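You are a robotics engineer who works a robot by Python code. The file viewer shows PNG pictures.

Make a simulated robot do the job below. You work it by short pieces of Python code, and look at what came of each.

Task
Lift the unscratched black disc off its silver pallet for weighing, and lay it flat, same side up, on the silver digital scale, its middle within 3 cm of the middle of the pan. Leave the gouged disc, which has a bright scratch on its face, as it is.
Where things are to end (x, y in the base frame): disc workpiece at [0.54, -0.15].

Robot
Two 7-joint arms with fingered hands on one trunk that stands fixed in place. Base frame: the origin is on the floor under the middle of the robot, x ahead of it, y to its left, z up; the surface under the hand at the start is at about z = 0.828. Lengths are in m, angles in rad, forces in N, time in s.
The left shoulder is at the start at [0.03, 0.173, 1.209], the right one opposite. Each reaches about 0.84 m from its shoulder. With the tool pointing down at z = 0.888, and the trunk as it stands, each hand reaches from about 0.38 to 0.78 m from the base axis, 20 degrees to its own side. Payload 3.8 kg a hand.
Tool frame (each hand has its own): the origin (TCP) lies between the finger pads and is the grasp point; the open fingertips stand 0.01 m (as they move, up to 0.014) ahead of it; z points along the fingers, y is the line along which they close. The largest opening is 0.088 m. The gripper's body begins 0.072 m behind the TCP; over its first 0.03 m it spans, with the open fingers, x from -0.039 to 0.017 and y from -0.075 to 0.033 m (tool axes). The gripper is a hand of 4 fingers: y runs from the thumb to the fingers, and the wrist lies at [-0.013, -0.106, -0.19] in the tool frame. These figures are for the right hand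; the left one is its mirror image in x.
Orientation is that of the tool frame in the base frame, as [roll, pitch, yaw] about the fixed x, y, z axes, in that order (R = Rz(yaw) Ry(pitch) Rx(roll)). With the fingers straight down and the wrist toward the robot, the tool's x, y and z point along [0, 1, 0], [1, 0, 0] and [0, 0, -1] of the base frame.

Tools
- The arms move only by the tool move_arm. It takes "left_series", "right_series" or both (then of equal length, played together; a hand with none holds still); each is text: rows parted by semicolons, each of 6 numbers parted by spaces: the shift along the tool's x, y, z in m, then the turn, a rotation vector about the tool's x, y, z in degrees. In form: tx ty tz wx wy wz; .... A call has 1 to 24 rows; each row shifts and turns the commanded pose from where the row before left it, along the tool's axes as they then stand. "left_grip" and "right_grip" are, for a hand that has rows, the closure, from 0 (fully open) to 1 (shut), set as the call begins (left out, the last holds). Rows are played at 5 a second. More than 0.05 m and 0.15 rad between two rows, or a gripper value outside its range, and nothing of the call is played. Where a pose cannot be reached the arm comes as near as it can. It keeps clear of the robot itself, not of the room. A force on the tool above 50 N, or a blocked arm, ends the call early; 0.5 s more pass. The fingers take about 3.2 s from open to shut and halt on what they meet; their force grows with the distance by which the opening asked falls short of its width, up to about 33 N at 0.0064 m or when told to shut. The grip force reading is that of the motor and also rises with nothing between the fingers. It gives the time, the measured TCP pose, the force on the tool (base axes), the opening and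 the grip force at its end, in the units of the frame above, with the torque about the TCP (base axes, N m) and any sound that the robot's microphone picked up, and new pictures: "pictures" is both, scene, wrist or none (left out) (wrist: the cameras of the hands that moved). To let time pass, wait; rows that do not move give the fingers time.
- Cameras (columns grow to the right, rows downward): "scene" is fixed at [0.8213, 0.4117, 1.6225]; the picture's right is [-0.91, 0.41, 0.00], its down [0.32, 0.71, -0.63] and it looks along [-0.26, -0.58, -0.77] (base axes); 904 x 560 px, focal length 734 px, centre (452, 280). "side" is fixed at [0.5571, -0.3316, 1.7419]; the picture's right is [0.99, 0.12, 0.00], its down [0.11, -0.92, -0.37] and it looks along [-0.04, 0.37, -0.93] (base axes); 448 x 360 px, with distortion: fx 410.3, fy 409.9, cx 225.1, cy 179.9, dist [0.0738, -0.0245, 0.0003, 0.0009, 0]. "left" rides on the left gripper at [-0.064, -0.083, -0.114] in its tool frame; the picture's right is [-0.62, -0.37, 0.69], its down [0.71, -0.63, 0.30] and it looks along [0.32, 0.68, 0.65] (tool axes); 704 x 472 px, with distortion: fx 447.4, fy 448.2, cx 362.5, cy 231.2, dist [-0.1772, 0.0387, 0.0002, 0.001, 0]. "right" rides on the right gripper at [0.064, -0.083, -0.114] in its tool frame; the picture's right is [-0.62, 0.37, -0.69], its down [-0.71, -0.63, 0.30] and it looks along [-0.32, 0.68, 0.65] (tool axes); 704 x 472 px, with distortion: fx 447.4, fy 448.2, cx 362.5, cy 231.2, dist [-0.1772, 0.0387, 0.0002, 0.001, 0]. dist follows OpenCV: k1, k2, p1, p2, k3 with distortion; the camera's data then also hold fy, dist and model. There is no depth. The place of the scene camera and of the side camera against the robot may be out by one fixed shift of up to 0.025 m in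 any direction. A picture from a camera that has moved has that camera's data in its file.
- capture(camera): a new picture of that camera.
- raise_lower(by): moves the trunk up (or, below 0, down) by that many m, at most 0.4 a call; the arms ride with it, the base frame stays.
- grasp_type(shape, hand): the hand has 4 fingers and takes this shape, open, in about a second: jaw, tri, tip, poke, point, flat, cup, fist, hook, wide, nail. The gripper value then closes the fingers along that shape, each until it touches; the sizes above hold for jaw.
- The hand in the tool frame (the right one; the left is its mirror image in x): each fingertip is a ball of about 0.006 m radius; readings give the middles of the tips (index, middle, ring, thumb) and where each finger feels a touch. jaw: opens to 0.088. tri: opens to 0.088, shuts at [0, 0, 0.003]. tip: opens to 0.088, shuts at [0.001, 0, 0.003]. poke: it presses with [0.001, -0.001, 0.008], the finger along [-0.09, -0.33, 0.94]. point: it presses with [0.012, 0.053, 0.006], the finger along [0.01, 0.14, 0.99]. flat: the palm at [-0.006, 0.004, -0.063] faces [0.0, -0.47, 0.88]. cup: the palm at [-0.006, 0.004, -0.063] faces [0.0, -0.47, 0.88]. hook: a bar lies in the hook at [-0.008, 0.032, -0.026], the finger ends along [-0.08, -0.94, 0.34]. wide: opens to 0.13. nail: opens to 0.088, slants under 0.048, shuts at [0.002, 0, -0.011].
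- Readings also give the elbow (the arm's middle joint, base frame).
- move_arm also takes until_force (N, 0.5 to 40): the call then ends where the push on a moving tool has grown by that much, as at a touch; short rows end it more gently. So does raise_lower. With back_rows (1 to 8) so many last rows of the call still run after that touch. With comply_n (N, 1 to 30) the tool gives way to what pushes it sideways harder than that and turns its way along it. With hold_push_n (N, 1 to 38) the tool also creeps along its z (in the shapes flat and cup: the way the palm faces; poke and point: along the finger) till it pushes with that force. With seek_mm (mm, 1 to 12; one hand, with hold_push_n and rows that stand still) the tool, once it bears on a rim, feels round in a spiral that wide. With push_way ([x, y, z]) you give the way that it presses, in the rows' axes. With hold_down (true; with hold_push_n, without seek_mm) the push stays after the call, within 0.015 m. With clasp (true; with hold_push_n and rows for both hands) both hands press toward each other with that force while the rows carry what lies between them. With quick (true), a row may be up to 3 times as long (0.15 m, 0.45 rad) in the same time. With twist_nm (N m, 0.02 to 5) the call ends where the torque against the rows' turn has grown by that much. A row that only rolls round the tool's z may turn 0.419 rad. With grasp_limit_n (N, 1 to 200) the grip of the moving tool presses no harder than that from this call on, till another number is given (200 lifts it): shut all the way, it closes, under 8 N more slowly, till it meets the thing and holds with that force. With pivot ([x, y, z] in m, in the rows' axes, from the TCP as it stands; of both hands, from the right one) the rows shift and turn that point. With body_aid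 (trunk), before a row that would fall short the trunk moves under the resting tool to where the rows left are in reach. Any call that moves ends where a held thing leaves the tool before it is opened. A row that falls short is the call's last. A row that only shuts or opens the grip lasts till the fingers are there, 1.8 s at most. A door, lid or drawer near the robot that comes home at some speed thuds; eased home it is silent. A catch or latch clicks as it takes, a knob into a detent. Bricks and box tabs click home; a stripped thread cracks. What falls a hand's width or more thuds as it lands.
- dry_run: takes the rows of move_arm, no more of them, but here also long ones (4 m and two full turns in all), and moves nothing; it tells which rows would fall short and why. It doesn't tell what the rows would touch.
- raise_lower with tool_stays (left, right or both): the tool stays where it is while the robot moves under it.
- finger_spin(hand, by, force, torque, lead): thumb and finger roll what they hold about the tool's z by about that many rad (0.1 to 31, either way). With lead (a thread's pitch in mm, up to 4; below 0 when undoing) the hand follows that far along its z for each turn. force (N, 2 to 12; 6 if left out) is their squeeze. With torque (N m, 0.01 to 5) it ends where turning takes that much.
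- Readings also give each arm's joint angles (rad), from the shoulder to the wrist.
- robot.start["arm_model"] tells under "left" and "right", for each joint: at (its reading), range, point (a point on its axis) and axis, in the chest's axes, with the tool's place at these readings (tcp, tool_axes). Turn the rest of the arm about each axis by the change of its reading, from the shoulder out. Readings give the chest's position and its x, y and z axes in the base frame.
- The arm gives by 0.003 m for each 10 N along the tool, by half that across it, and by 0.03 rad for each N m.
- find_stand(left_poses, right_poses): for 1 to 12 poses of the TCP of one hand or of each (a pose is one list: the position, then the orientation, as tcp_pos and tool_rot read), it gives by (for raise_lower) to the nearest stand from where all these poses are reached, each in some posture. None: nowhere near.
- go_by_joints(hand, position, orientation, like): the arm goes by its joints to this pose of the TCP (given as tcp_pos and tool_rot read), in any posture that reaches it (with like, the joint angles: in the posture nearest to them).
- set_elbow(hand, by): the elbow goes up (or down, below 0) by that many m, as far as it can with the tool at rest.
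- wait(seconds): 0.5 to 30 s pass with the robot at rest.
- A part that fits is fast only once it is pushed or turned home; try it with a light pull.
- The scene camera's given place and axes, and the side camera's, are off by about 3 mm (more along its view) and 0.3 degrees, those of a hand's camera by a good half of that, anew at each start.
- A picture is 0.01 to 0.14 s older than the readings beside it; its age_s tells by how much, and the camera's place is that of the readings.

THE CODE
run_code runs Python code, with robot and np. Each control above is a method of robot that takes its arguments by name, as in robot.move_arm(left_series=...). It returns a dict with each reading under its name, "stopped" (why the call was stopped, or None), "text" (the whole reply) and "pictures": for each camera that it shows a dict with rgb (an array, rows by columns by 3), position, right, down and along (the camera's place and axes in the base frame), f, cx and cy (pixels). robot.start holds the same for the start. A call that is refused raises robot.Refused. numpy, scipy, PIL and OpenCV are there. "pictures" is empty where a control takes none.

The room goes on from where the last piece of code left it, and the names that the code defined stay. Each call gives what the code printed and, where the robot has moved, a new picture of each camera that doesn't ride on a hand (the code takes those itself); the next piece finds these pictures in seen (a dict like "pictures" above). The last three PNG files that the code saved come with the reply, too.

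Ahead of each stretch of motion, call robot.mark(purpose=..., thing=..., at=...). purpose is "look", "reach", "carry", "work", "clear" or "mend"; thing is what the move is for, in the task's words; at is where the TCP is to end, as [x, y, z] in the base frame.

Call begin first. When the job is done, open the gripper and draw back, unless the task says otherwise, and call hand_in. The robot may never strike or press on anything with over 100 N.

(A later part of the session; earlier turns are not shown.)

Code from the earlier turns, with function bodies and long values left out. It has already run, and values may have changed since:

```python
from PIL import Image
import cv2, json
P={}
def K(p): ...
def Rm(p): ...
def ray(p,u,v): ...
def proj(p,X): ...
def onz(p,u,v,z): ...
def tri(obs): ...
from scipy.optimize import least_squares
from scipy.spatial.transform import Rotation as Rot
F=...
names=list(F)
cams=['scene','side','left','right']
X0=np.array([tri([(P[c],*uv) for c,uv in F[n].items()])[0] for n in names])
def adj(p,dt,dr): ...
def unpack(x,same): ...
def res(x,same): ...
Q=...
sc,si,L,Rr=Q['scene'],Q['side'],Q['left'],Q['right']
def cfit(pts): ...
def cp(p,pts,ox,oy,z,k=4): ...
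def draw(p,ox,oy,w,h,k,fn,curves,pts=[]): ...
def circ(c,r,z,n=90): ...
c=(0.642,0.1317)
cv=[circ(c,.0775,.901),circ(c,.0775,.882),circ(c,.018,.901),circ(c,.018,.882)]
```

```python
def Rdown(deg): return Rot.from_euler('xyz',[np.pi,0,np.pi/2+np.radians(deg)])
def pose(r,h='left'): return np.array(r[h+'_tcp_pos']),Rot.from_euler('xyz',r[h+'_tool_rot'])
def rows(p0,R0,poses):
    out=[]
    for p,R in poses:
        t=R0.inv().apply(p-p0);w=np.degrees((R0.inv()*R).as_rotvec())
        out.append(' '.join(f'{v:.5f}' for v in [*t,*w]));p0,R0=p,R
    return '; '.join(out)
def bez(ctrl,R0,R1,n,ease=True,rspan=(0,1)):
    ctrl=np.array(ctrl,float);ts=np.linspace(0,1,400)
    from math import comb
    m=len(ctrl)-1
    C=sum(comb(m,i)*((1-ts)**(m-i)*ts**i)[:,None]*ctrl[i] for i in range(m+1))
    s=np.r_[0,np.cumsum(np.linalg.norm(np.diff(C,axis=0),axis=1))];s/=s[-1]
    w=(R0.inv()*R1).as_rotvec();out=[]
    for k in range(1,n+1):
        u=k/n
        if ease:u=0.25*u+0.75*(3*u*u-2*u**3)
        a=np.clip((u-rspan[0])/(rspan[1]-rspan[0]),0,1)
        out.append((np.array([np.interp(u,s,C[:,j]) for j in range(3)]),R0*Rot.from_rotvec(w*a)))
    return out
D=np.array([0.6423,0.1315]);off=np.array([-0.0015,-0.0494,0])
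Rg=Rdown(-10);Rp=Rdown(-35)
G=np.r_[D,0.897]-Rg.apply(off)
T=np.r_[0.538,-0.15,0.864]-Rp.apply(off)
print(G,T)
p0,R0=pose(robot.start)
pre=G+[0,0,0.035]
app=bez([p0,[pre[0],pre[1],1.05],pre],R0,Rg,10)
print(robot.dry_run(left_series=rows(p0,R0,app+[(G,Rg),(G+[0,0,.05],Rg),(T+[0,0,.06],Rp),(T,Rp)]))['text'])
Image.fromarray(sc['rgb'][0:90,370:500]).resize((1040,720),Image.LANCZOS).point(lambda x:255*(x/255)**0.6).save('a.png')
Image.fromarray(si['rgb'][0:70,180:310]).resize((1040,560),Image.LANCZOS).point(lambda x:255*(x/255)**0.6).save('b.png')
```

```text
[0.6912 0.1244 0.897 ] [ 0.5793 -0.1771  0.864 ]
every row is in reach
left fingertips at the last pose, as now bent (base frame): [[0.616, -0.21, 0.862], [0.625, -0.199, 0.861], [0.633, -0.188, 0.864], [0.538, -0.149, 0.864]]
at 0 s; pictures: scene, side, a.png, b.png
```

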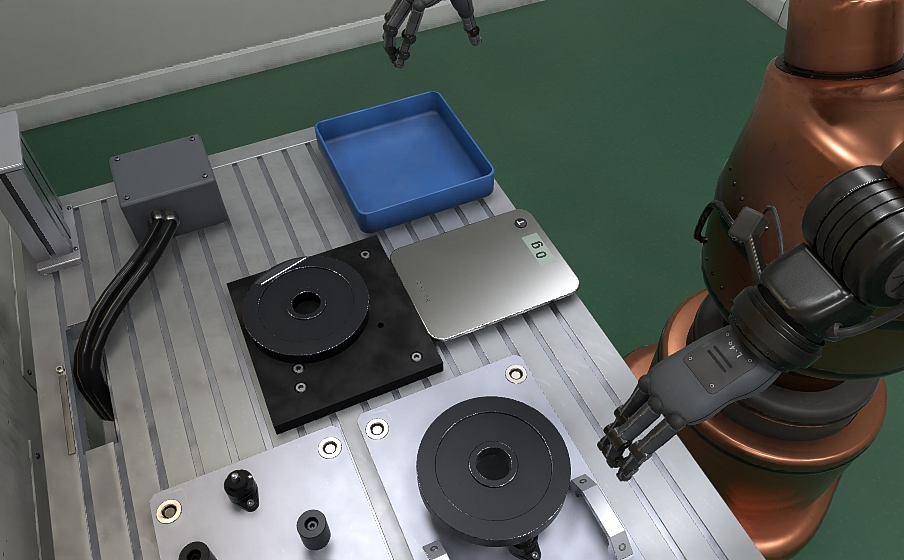

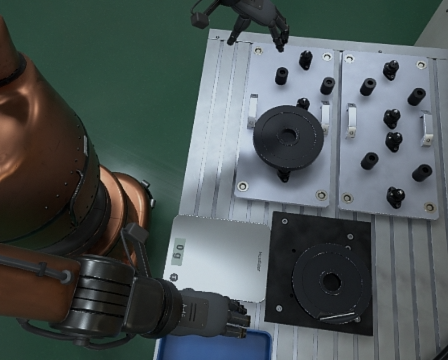

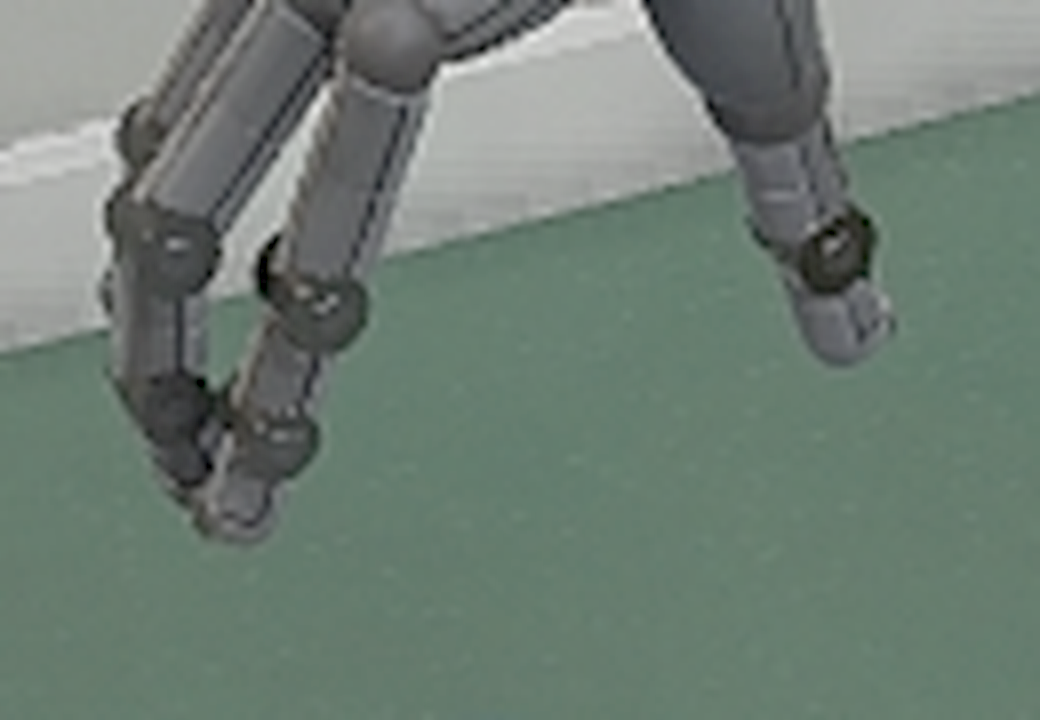

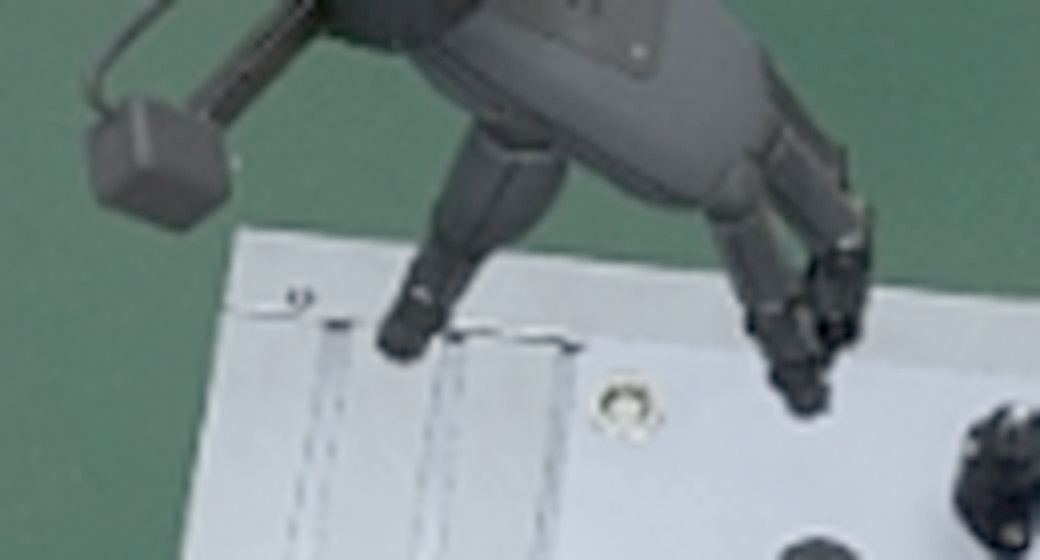

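```python
pre=G+[0,0,0.028]
app=bez([p0,[pre[0],pre[1],1.05],pre],R0,Rg,10)
robot.mark(purpose='reach',thing='unscratched black disc',at=G.tolist())
r=robot.move_arm(left_series=rows(p0,R0,app),left_grip=0.08,pictures='both')
print(r['text'])
def fixL(p): return p
w=r['pictures']['left']
cv=[circ(D,.08,.9015,180),circ(D,.08,.882,180),circ(D,.0185,.9015),circ(D,.0185,.882)]
def tips(r):
    p,R=pose(r);return R.apply(np.array(r['left_fingertips']))+p
print(pre,tips(r))
draw(w,0,0,704,472,2,'a.png',cv,[tips(r)])
def cal(c,p):
    q=dict(Q[c]);q['rgb']=p['rgb'];return q
s2=cal('scene',robot.capture(camera='scene')['pictures']['scene'])
draw(s2,340,300,340,260,4,'b.png',cv,[tips(r)])
s3=cal('side',robot.capture(camera='side')['pictures']['side'])
draw(s3,230,70,130,110,8,'c.png',cv,[tips(r)])
```

```text
time: 3.0
left_tcp_pos: [0.692, 0.1229, 0.9246]
left_tool_rot: [3.14, 0.002, 1.397]
left_force: [0.6, 1.2, -0.8]
left_moment: [0.02, 0.0, -0.01]
left_finger_gap: 0.081
left_grip_force: 0.0
left_shape: jaw
left_fingertips: [[-0.005, 0.0461, 0.0022], [0.0087, 0.0453, 0.0034], [0.0235, 0.0467, -0.0004], [0.0001, -0.0473, 0.0017]]
left_joint angles: [-0.031, 1.222, -0.113, 1.087, -0.419, 0.211, 0.12]
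left_elbow: [0.3439, 0.1937, 1.2851]
right_tcp_pos: [0.5239, -0.2796, 1.1117]
right_tool_rot: [-3.141, 0.0, 1.571]
right_force: [0.5, -1.1, -0.1]
right_moment: [0.02, 0.01, 0.02]
right_finger_gap: 0.0877
right_grip_force: 0.1
right_shape: jaw
right_fingertips: [[0.005, 0.048, 0.0024], [-0.0091, 0.0499, 0.0037], [-0.0233, 0.0502, 0.0], [0.0003, -0.0505, 0.0011]]
right_joint angles: [-0.028, 0.363, -0.281, 1.911, -0.291, 0.18, -0.051]
right_elbow: [0.1747, -0.2773, 1.4799]
left joints allow a turn about the tool's z of: [0.698, -1.222]
trunk travel left (down, up): [-0.216, 0.374]
chest position: [0.0014, 0.0014, 1.2096]
chest axes: [[1.0, 0.0, -0.0003], [0.0, 1.0, 0.0], [0.0003, 0.0, 1.0]]
[0.6912 0.1244 0.925 ] [[0.7365 0.11   0.9225]
 [0.7381 0.1236 0.9213]
 [0.7421 0.138  0.925 ]
 [0.6454 0.1312 0.9228]]
at 3 s; pictures: scene, side, a.png, b.png, c.png
```

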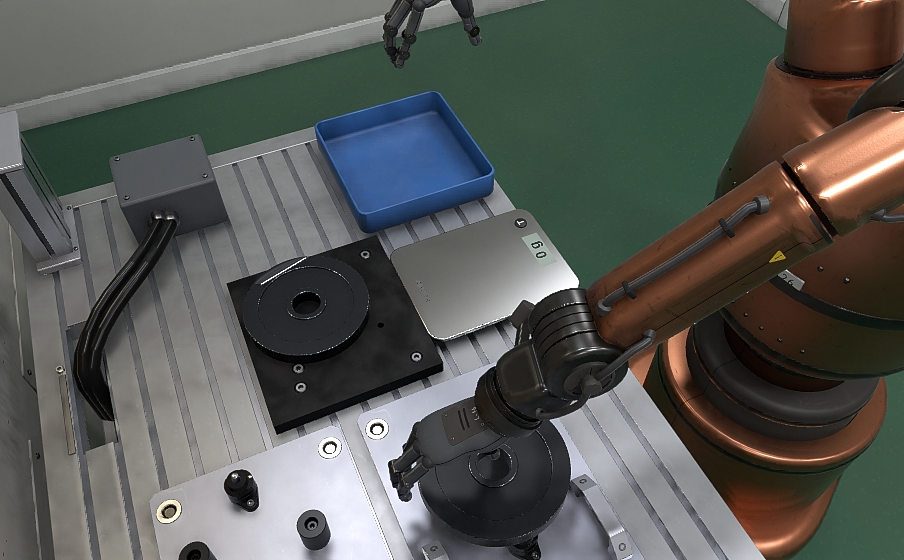

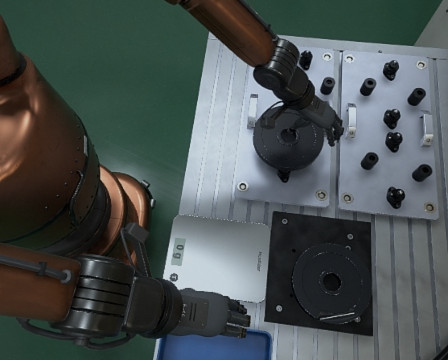

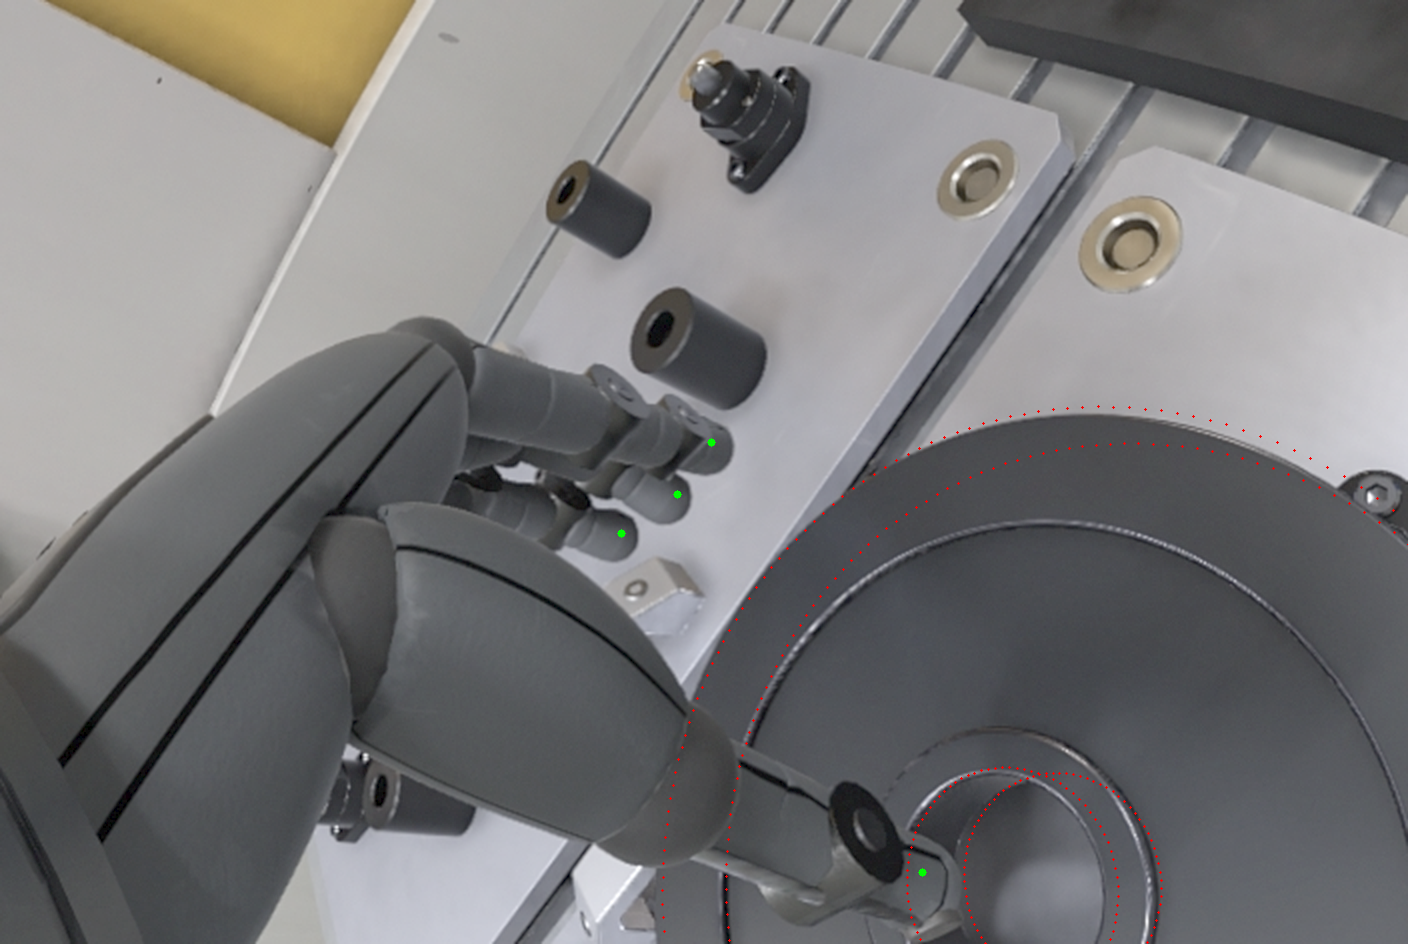

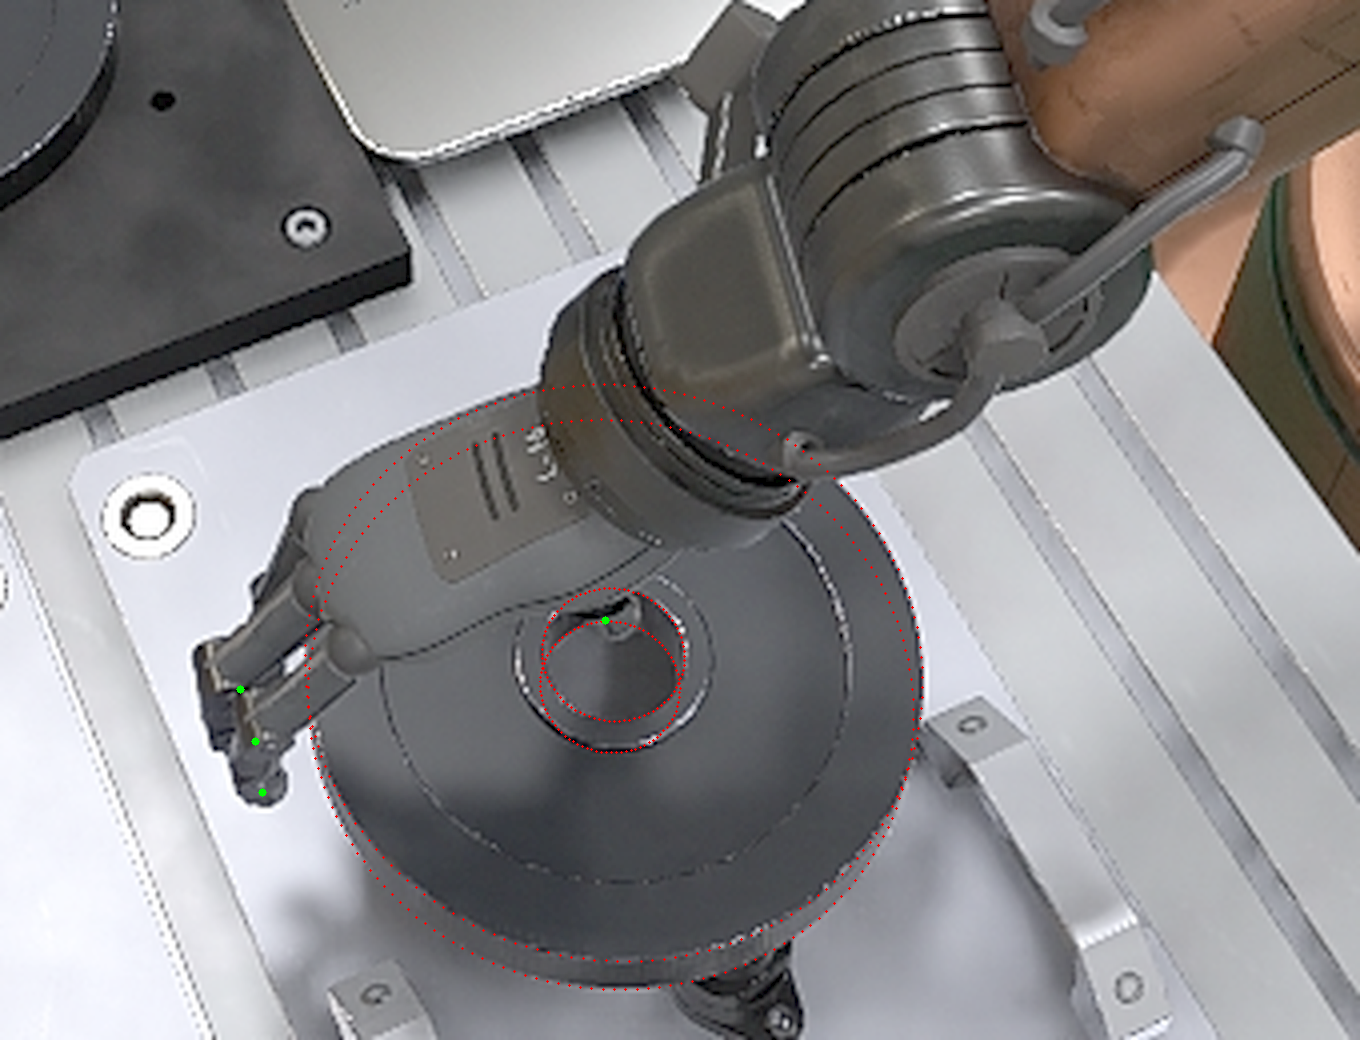

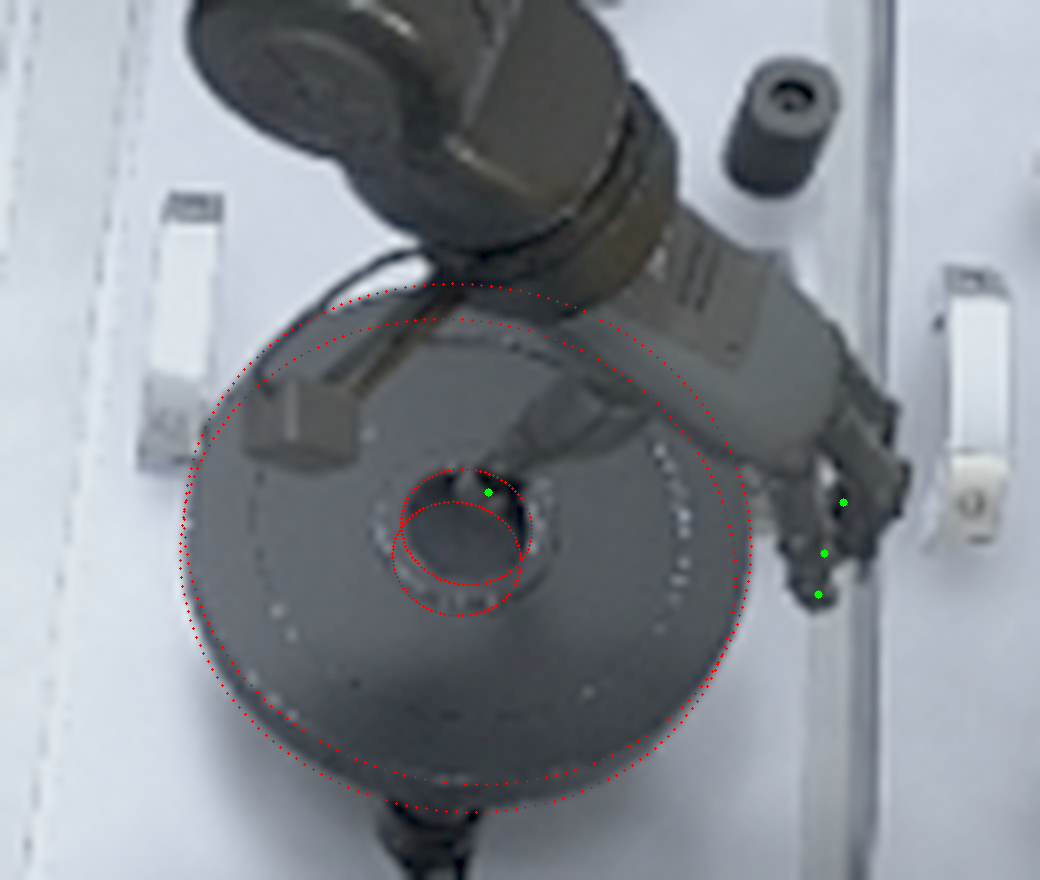

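```python
G2=G+[0,0.001,-0.0032]
dn=[(pre+(G2-pre)*u,Rg) for u in(.25,.55,.82,1)]
robot.mark(purpose='reach',thing='unscratched black disc',at=G2.tolist())
r=robot.move_arm(left_series=rows(pre,Rg,dn),until_force=6)
def short(r): print('\n'.join(l for l in r['text'].split('\n') if not l.startswith(('right','chest','trunk'))),'\nstopped',r['stopped'])
short(r)
if not r['stopped']:
    r=robot.move_arm(left_series='0 0 0 0 0 0',left_grip=1.0,pictures='wrist')
    short(r)
    draw(r['pictures']['left'],0,0,704,472,2,'a.png',cv,[tips(r)])
    wg=r['pictures']['left'];rg=r
```

```text
time: 4.7
left_tcp_pos: [0.6916, 0.1234, 0.8942]
left_tool_rot: [3.14, 0.002, 1.397]
left_force: [-0.5, 0.0, -0.4]
left_moment: [0.02, 0.02, -0.03]
left_finger_gap: 0.081
left_grip_force: 0.2
left_shape: jaw
left_fingertips: [[-0.005, 0.0461, 0.0022], [0.0087, 0.0453, 0.0034], [0.0235, 0.0467, -0.0004], [0.0001, -0.0473, 0.0017]]
left_joint angles: [-0.012, 1.288, -0.119, 1.051, -0.419, 0.178, 0.117]
left_elbow: [0.3483, 0.1945, 1.2631]
left joints allow a turn about the tool's z of: [0.698, -1.047] 
stopped None
time: 6.3
left_tcp_pos: [0.6911, 0.1234, 0.8939]
left_tool_rot: [3.14, 0.001, 1.394]
left_force: [-1.4, -0.1, -0.8]
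left_mean force: [-0.34, 0.13, -0.17]
left_moment: [-0.02, 0.04, -0.06]
left_finger_gap: 0.0486
left_grip_force: 33.1
left_shape: jaw
left_fingertips: [[-0.0047, 0.0351, 0.0033], [0.0099, 0.0348, 0.0027], [0.023, 0.0329, 0.0006], [-0.0001, -0.0323, 0.0038]]
left_touch: [[-0.0048, 0.0327, 0.0039], [0.0094, 0.0323, 0.0034], [0.0218, 0.0292, 0.0004], [0.0, -0.029, 0.0025]]
left_joint angles: [-0.01, 1.288, -0.115, 1.051, -0.421, 0.178, 0.113]
left_elbow: [0.3483, 0.1945, 1.2631]
left joints allow a turn about the tool's z of: [0.698, -1.047] 
stopped None
at 6 s; pictures: scene, side, a.png
```

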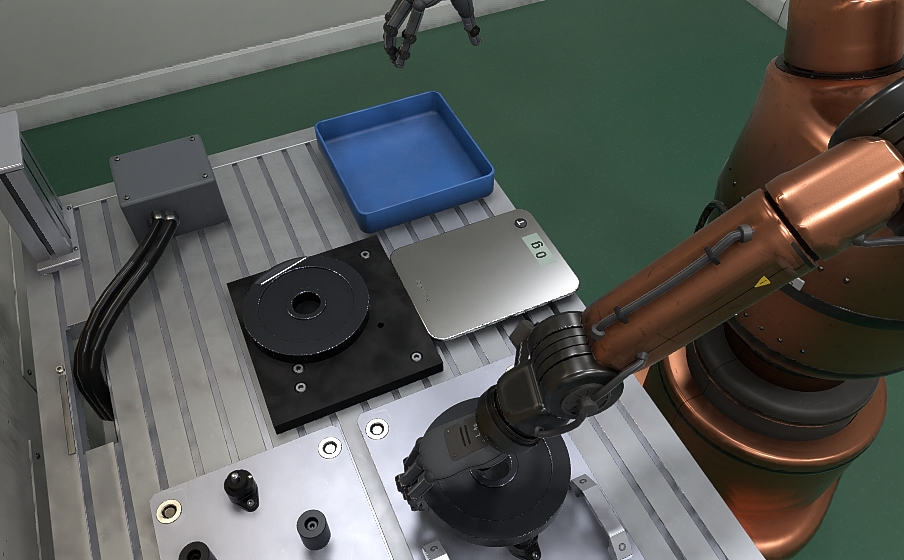

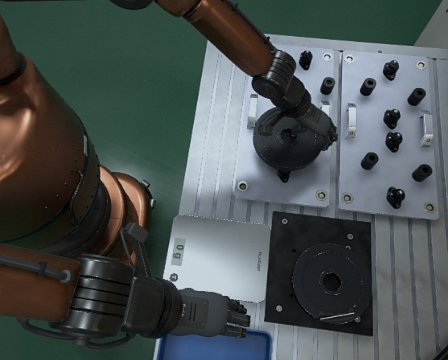

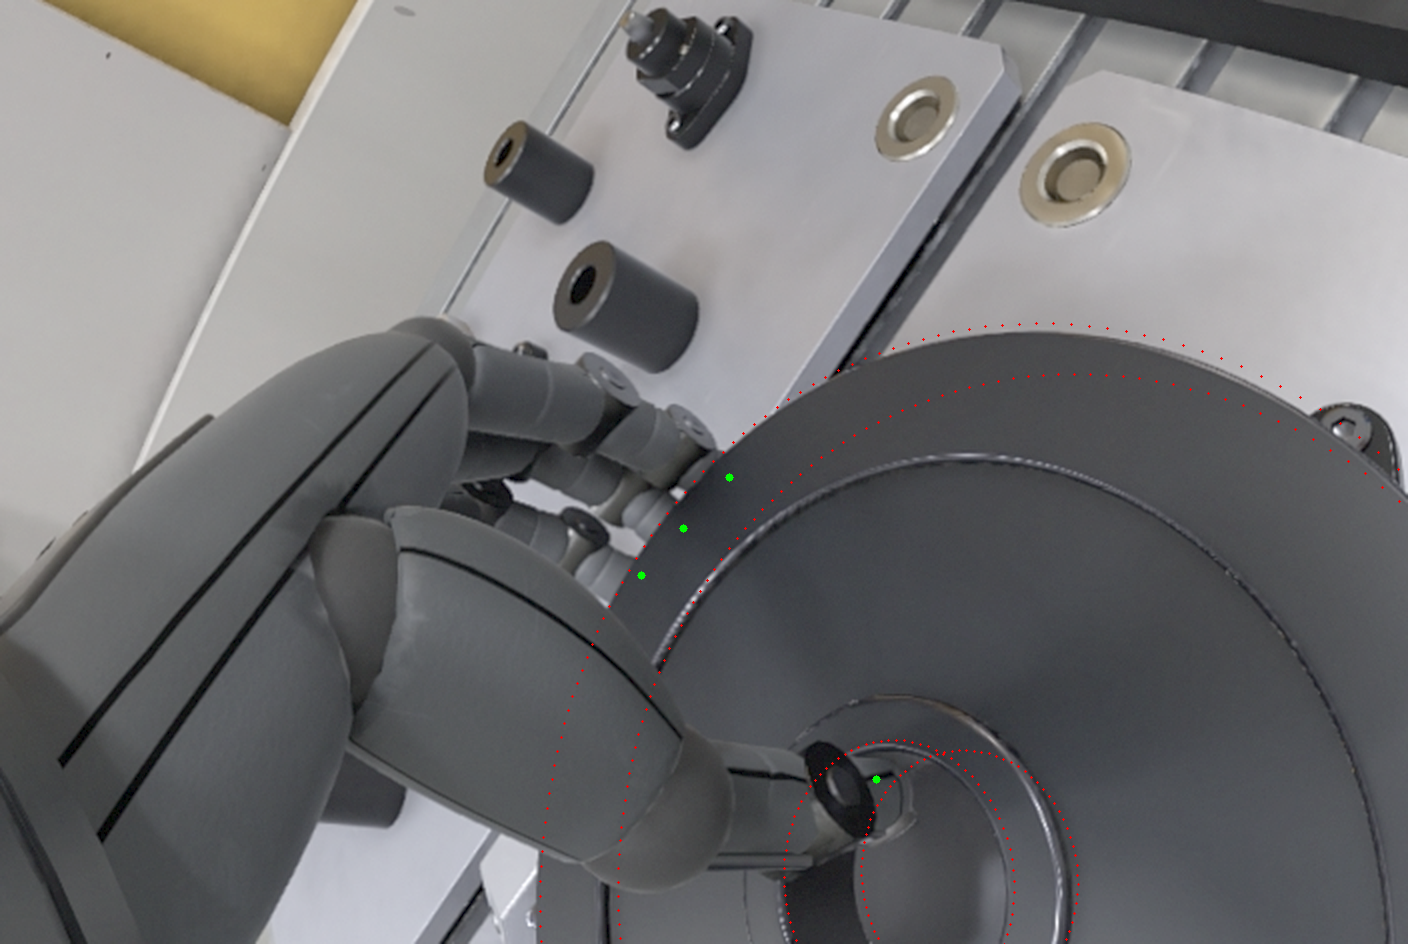

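```python
U=G2+[0,0,0.035]
robot.mark(purpose='carry',thing='unscratched black disc',at=U.tolist())
up=[(G2+[0,0,h],Rg) for h in(.002,.006,.012,.02,.028,.035)]
r=robot.move_arm(left_series=rows(G2,Rg,up),pictures='wrist')
short(r)
def carried(r,curves):
    pg,Rg_=pose(rg);p,R=pose(r)
    return [R.apply(Rg_.inv().apply(C-pg))+p for C in curves]
c2=carried(r,cv)
draw(r['pictures']['left'],0,0,704,472,2,'a.png',c2,[tips(r)])
s2=cal('scene',robot.capture(camera='scene')['pictures']['scene'])
draw(s2,340,300,340,260,4,'b.png',c2,[tips(r)])
s3=cal('side',robot.capture(camera='side')['pictures']['side'])
draw(s3,230,70,130,110,8,'c.png',c2,[tips(r)])
```

```text
time: 8.8
left_tcp_pos: [0.6896, 0.1255, 0.9298]
left_tool_rot: [-3.14, -0.002, 1.391]
left_force: [-1.1, -0.9, -8.7]
left_moment: [-0.06, -0.44, -0.01]
left_finger_gap: 0.0447
left_grip_force: 32.9
left_shape: jaw
left_fingertips: [[-0.0047, 0.0351, 0.0033], [0.0099, 0.0348, 0.0027], [0.0228, 0.032, 0.0001], [-0.0003, -0.0317, 0.003]]
left_touch: [[-0.0054, 0.0324, 0.0044], [0.009, 0.0316, 0.0026], [0.0225, 0.029, 0.0001], [-0.0011, -0.0291, 0.0024]]
left_joint angles: [-0.035, 1.203, -0.117, 1.107, -0.415, 0.213, 0.115]
left_elbow: [0.3412, 0.194, 1.29]
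left joints allow a turn about the tool's z of: [0.698, -1.222] 
stopped None
at 9 s; pictures: scene, side, a.png, b.png, c.png
```

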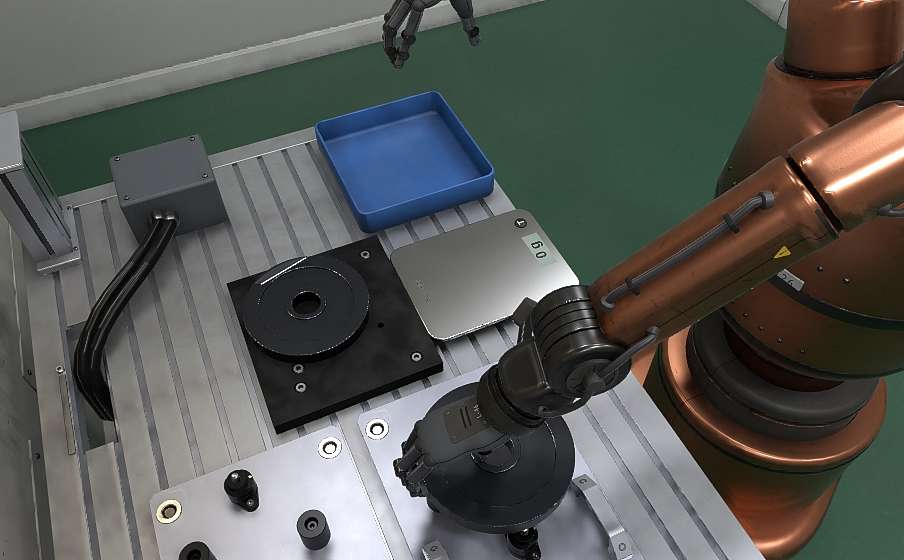

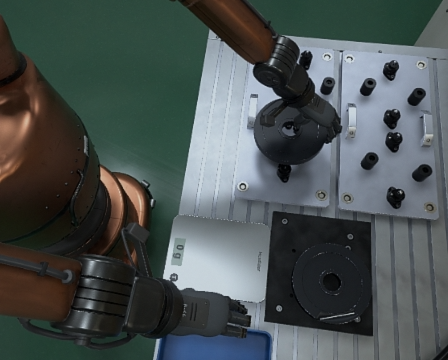

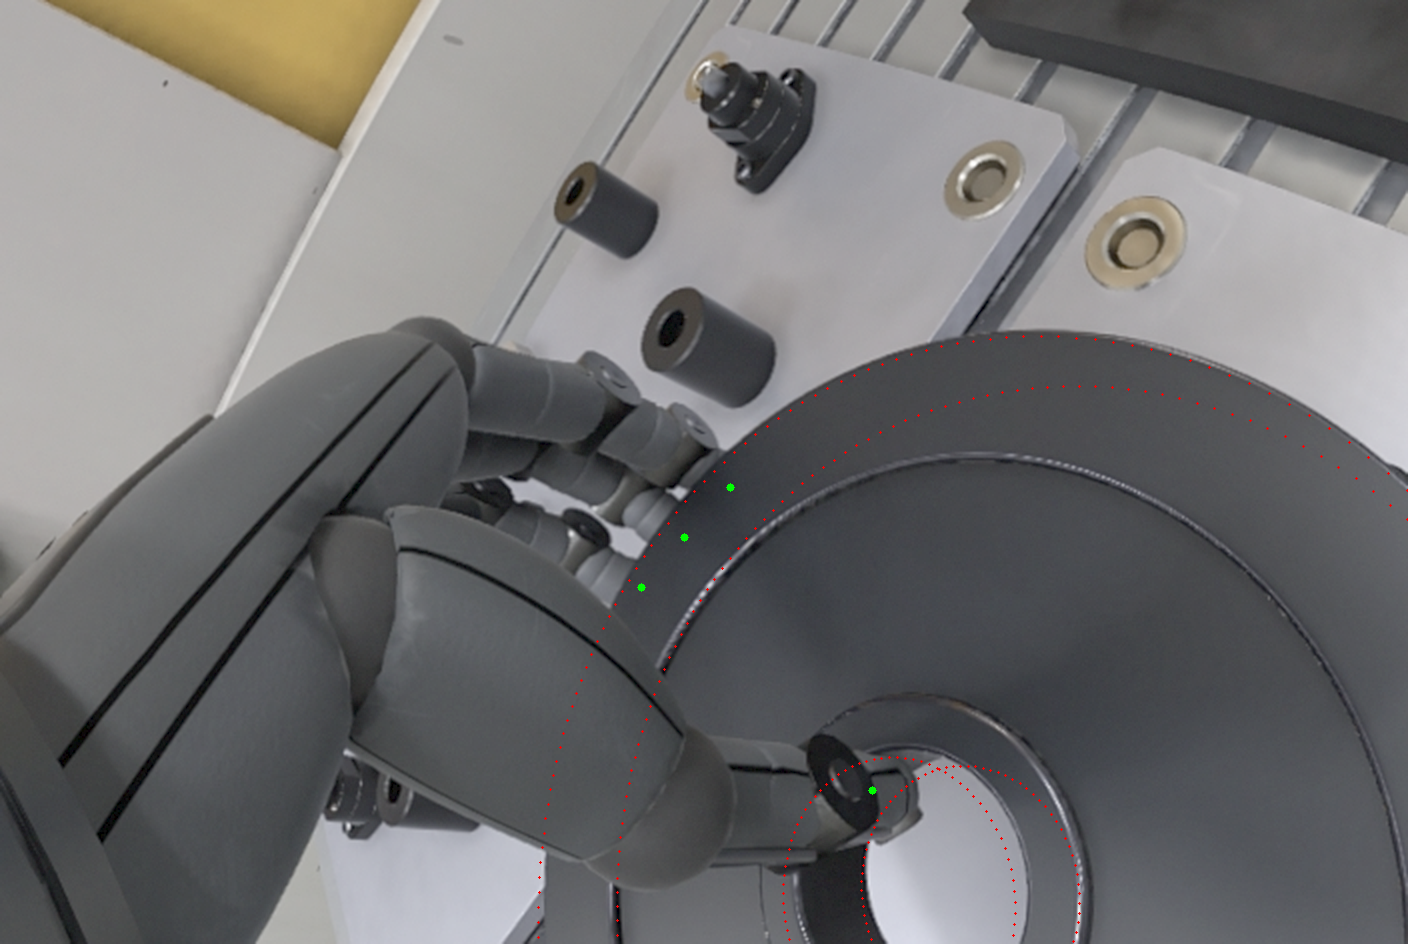

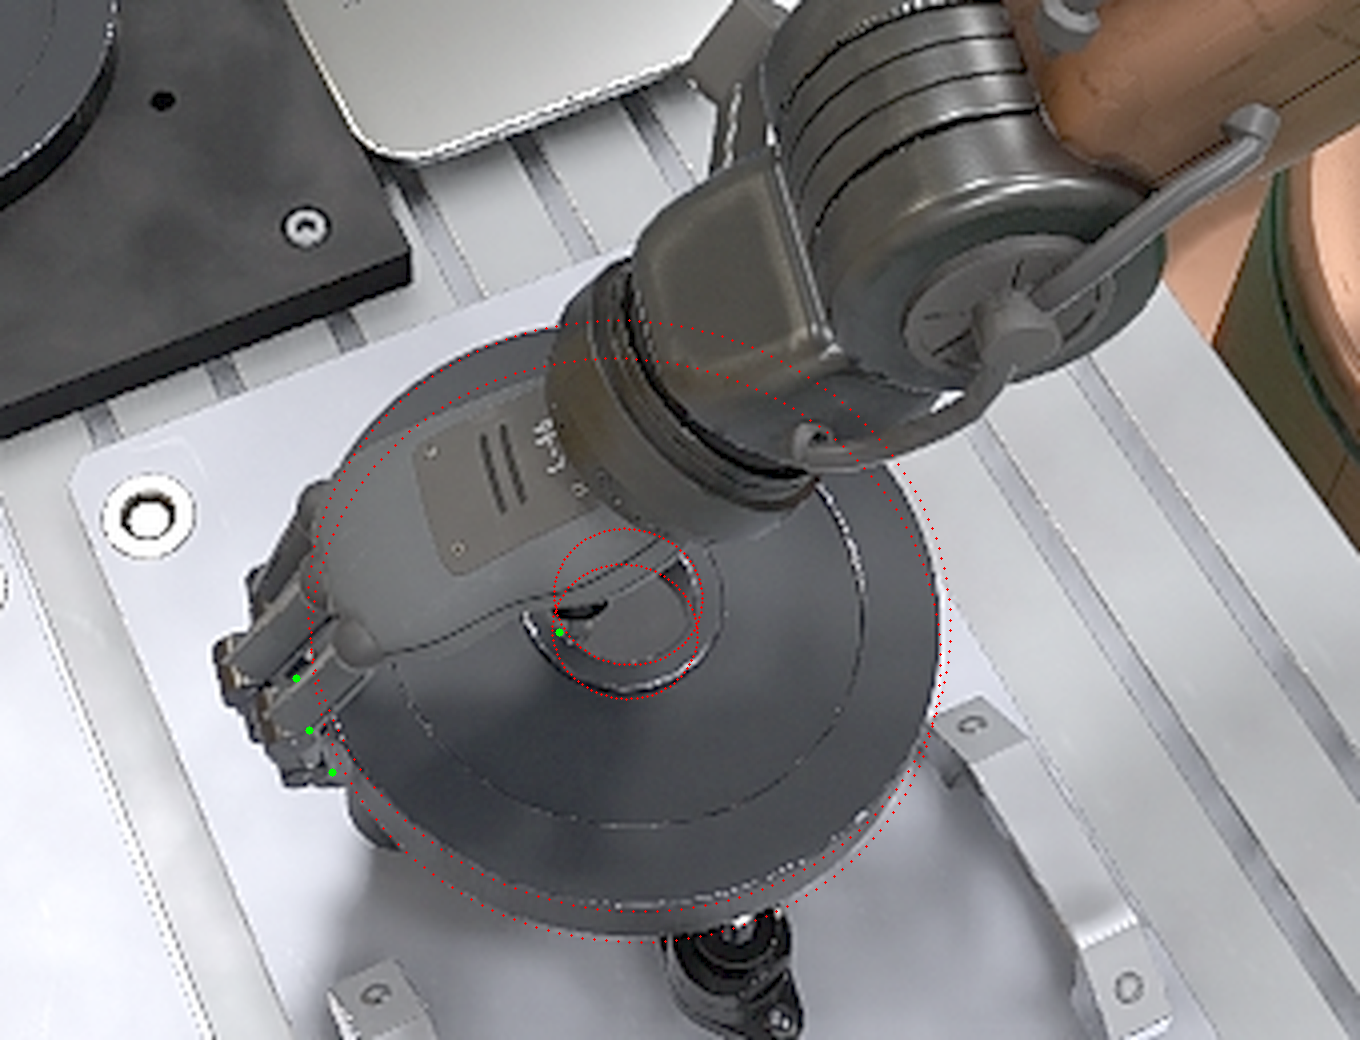

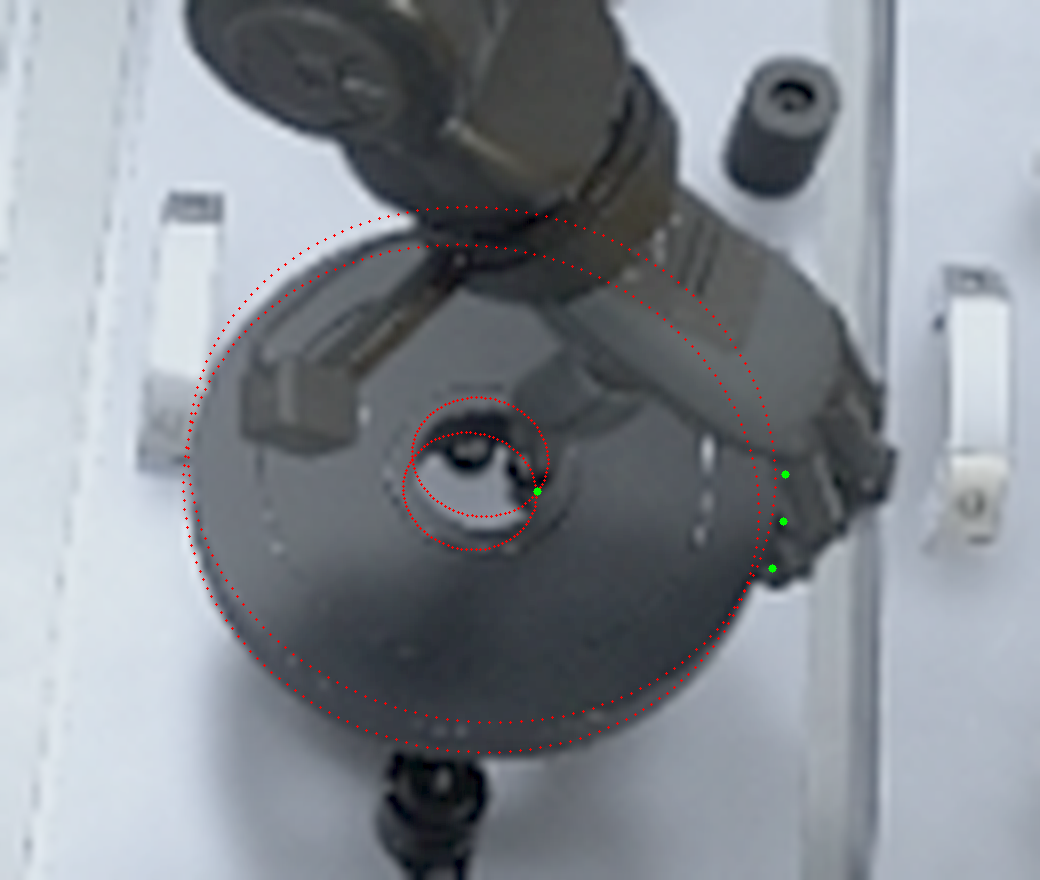

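```python
T=np.r_[0.538,-0.15,0.861]-Rp.apply(off+[-0.001,0,0])
Tp=T+[0,0,0.018]
car=bez([U,U+[-0.02,-0.06,0.025],T+[0.01,0.03,0.10],T+[0,0,0.07],Tp],Rg,Rp,16)
for p,R in car: print(p,(p+R.apply(off))[:2])
d=robot.dry_run(left_series=rows(U,Rg,car));print(d['text'])
if 'every row is in reach' in d['text']:
    robot.mark(purpose='carry',thing='unscratched black disc',at=T.tolist())
    r=robot.move_arm(left_series=rows(U,Rg,car),pictures='wrist')
    short(r)
    c2=carried(r,cv);print(c2[1][:-1].mean(0))
    tg=[circ((.538,-.15),.08,.849,60)]
    draw(r['pictures']['left'],0,0,704,472,2,'a.png',c2,[tips(r)])
    s2=cal('scene',robot.capture(camera='scene')['pictures']['scene'])
    draw(s2,340,150,300,230,4,'b.png',c2,tg)
    s3=cal('side',robot.capture(camera='side')['pictures']['side'])
    draw(s3,150,190,150,130,8,'c.png',c2,tg)
```

```text
[0.6886 0.1177 0.9316] [0.6398 0.1253]
[0.6841 0.1049 0.9352] [0.6354 0.1133]
[0.6779 0.0875 0.9388] [0.6294 0.0971]
[0.6702 0.0664 0.9421] [0.6219 0.0773]
[0.6613 0.0423 0.9448] [0.6134 0.0547]
[0.6515 0.016  0.9468] [0.6041 0.03  ]
[ 0.6411 -0.0119  0.9478] [0.5942 0.0039]
[ 0.6304 -0.0405  0.9477] [ 0.5842 -0.023 ]
[ 0.6197 -0.0691  0.9462] [ 0.5741 -0.0499]
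[ 0.6093 -0.0968  0.943 ] [ 0.5645 -0.0759]
[ 0.5996 -0.1227  0.9376] [ 0.5556 -0.1003]
[ 0.5911 -0.1456  0.9292] [ 0.5478 -0.1218]
[ 0.5846 -0.1633  0.9168] [ 0.5419 -0.1383]
[ 0.5811 -0.173   0.9013] [ 0.539  -0.1471]
[ 0.58   -0.1759  0.8876] [ 0.5384 -0.1492]
[ 0.5799 -0.1763  0.879 ] [ 0.5386 -0.1492]
every row is in reach
left fingertips at the last pose, as now bent (base frame): [[0.605, -0.201, 0.875], [0.613, -0.19, 0.876], [0.619, -0.177, 0.879], [0.552, -0.16, 0.876]]
time: 12.6
left_tcp_pos: [0.5785, -0.1794, 0.8785]
left_tool_rot: [3.138, 0.004, 0.963]
left_force: [0.6, -1.0, -9.5]
left_moment: [-0.26, -0.33, 0.01]
left_finger_gap: 0.0446
left_grip_force: 32.6
left_shape: jaw
left_fingertips: [[-0.0047, 0.0351, 0.0033], [0.0099, 0.0348, 0.0027], [0.0228, 0.032, 0.0001], [0.0003, -0.0318, 0.004]]
left_touch: [[-0.0055, 0.0316, 0.0033], [0.0083, 0.0327, 0.0033], [0.0224, 0.0296, 0.0009], [0.0003, -0.029, 0.0022]]
left_joint angles: [-0.531, 1.461, -0.18, 1.115, -0.391, 0.098, 0.232]
left_elbow: [0.3129, 0.0243, 1.2666]
left joints allow a turn about the tool's z of: [0.873, -1.222] 
stopped None
[ 0.5375 -0.1517  0.8665]
at 13 s; pictures: scene, side, a.png, b.png, c.png
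```

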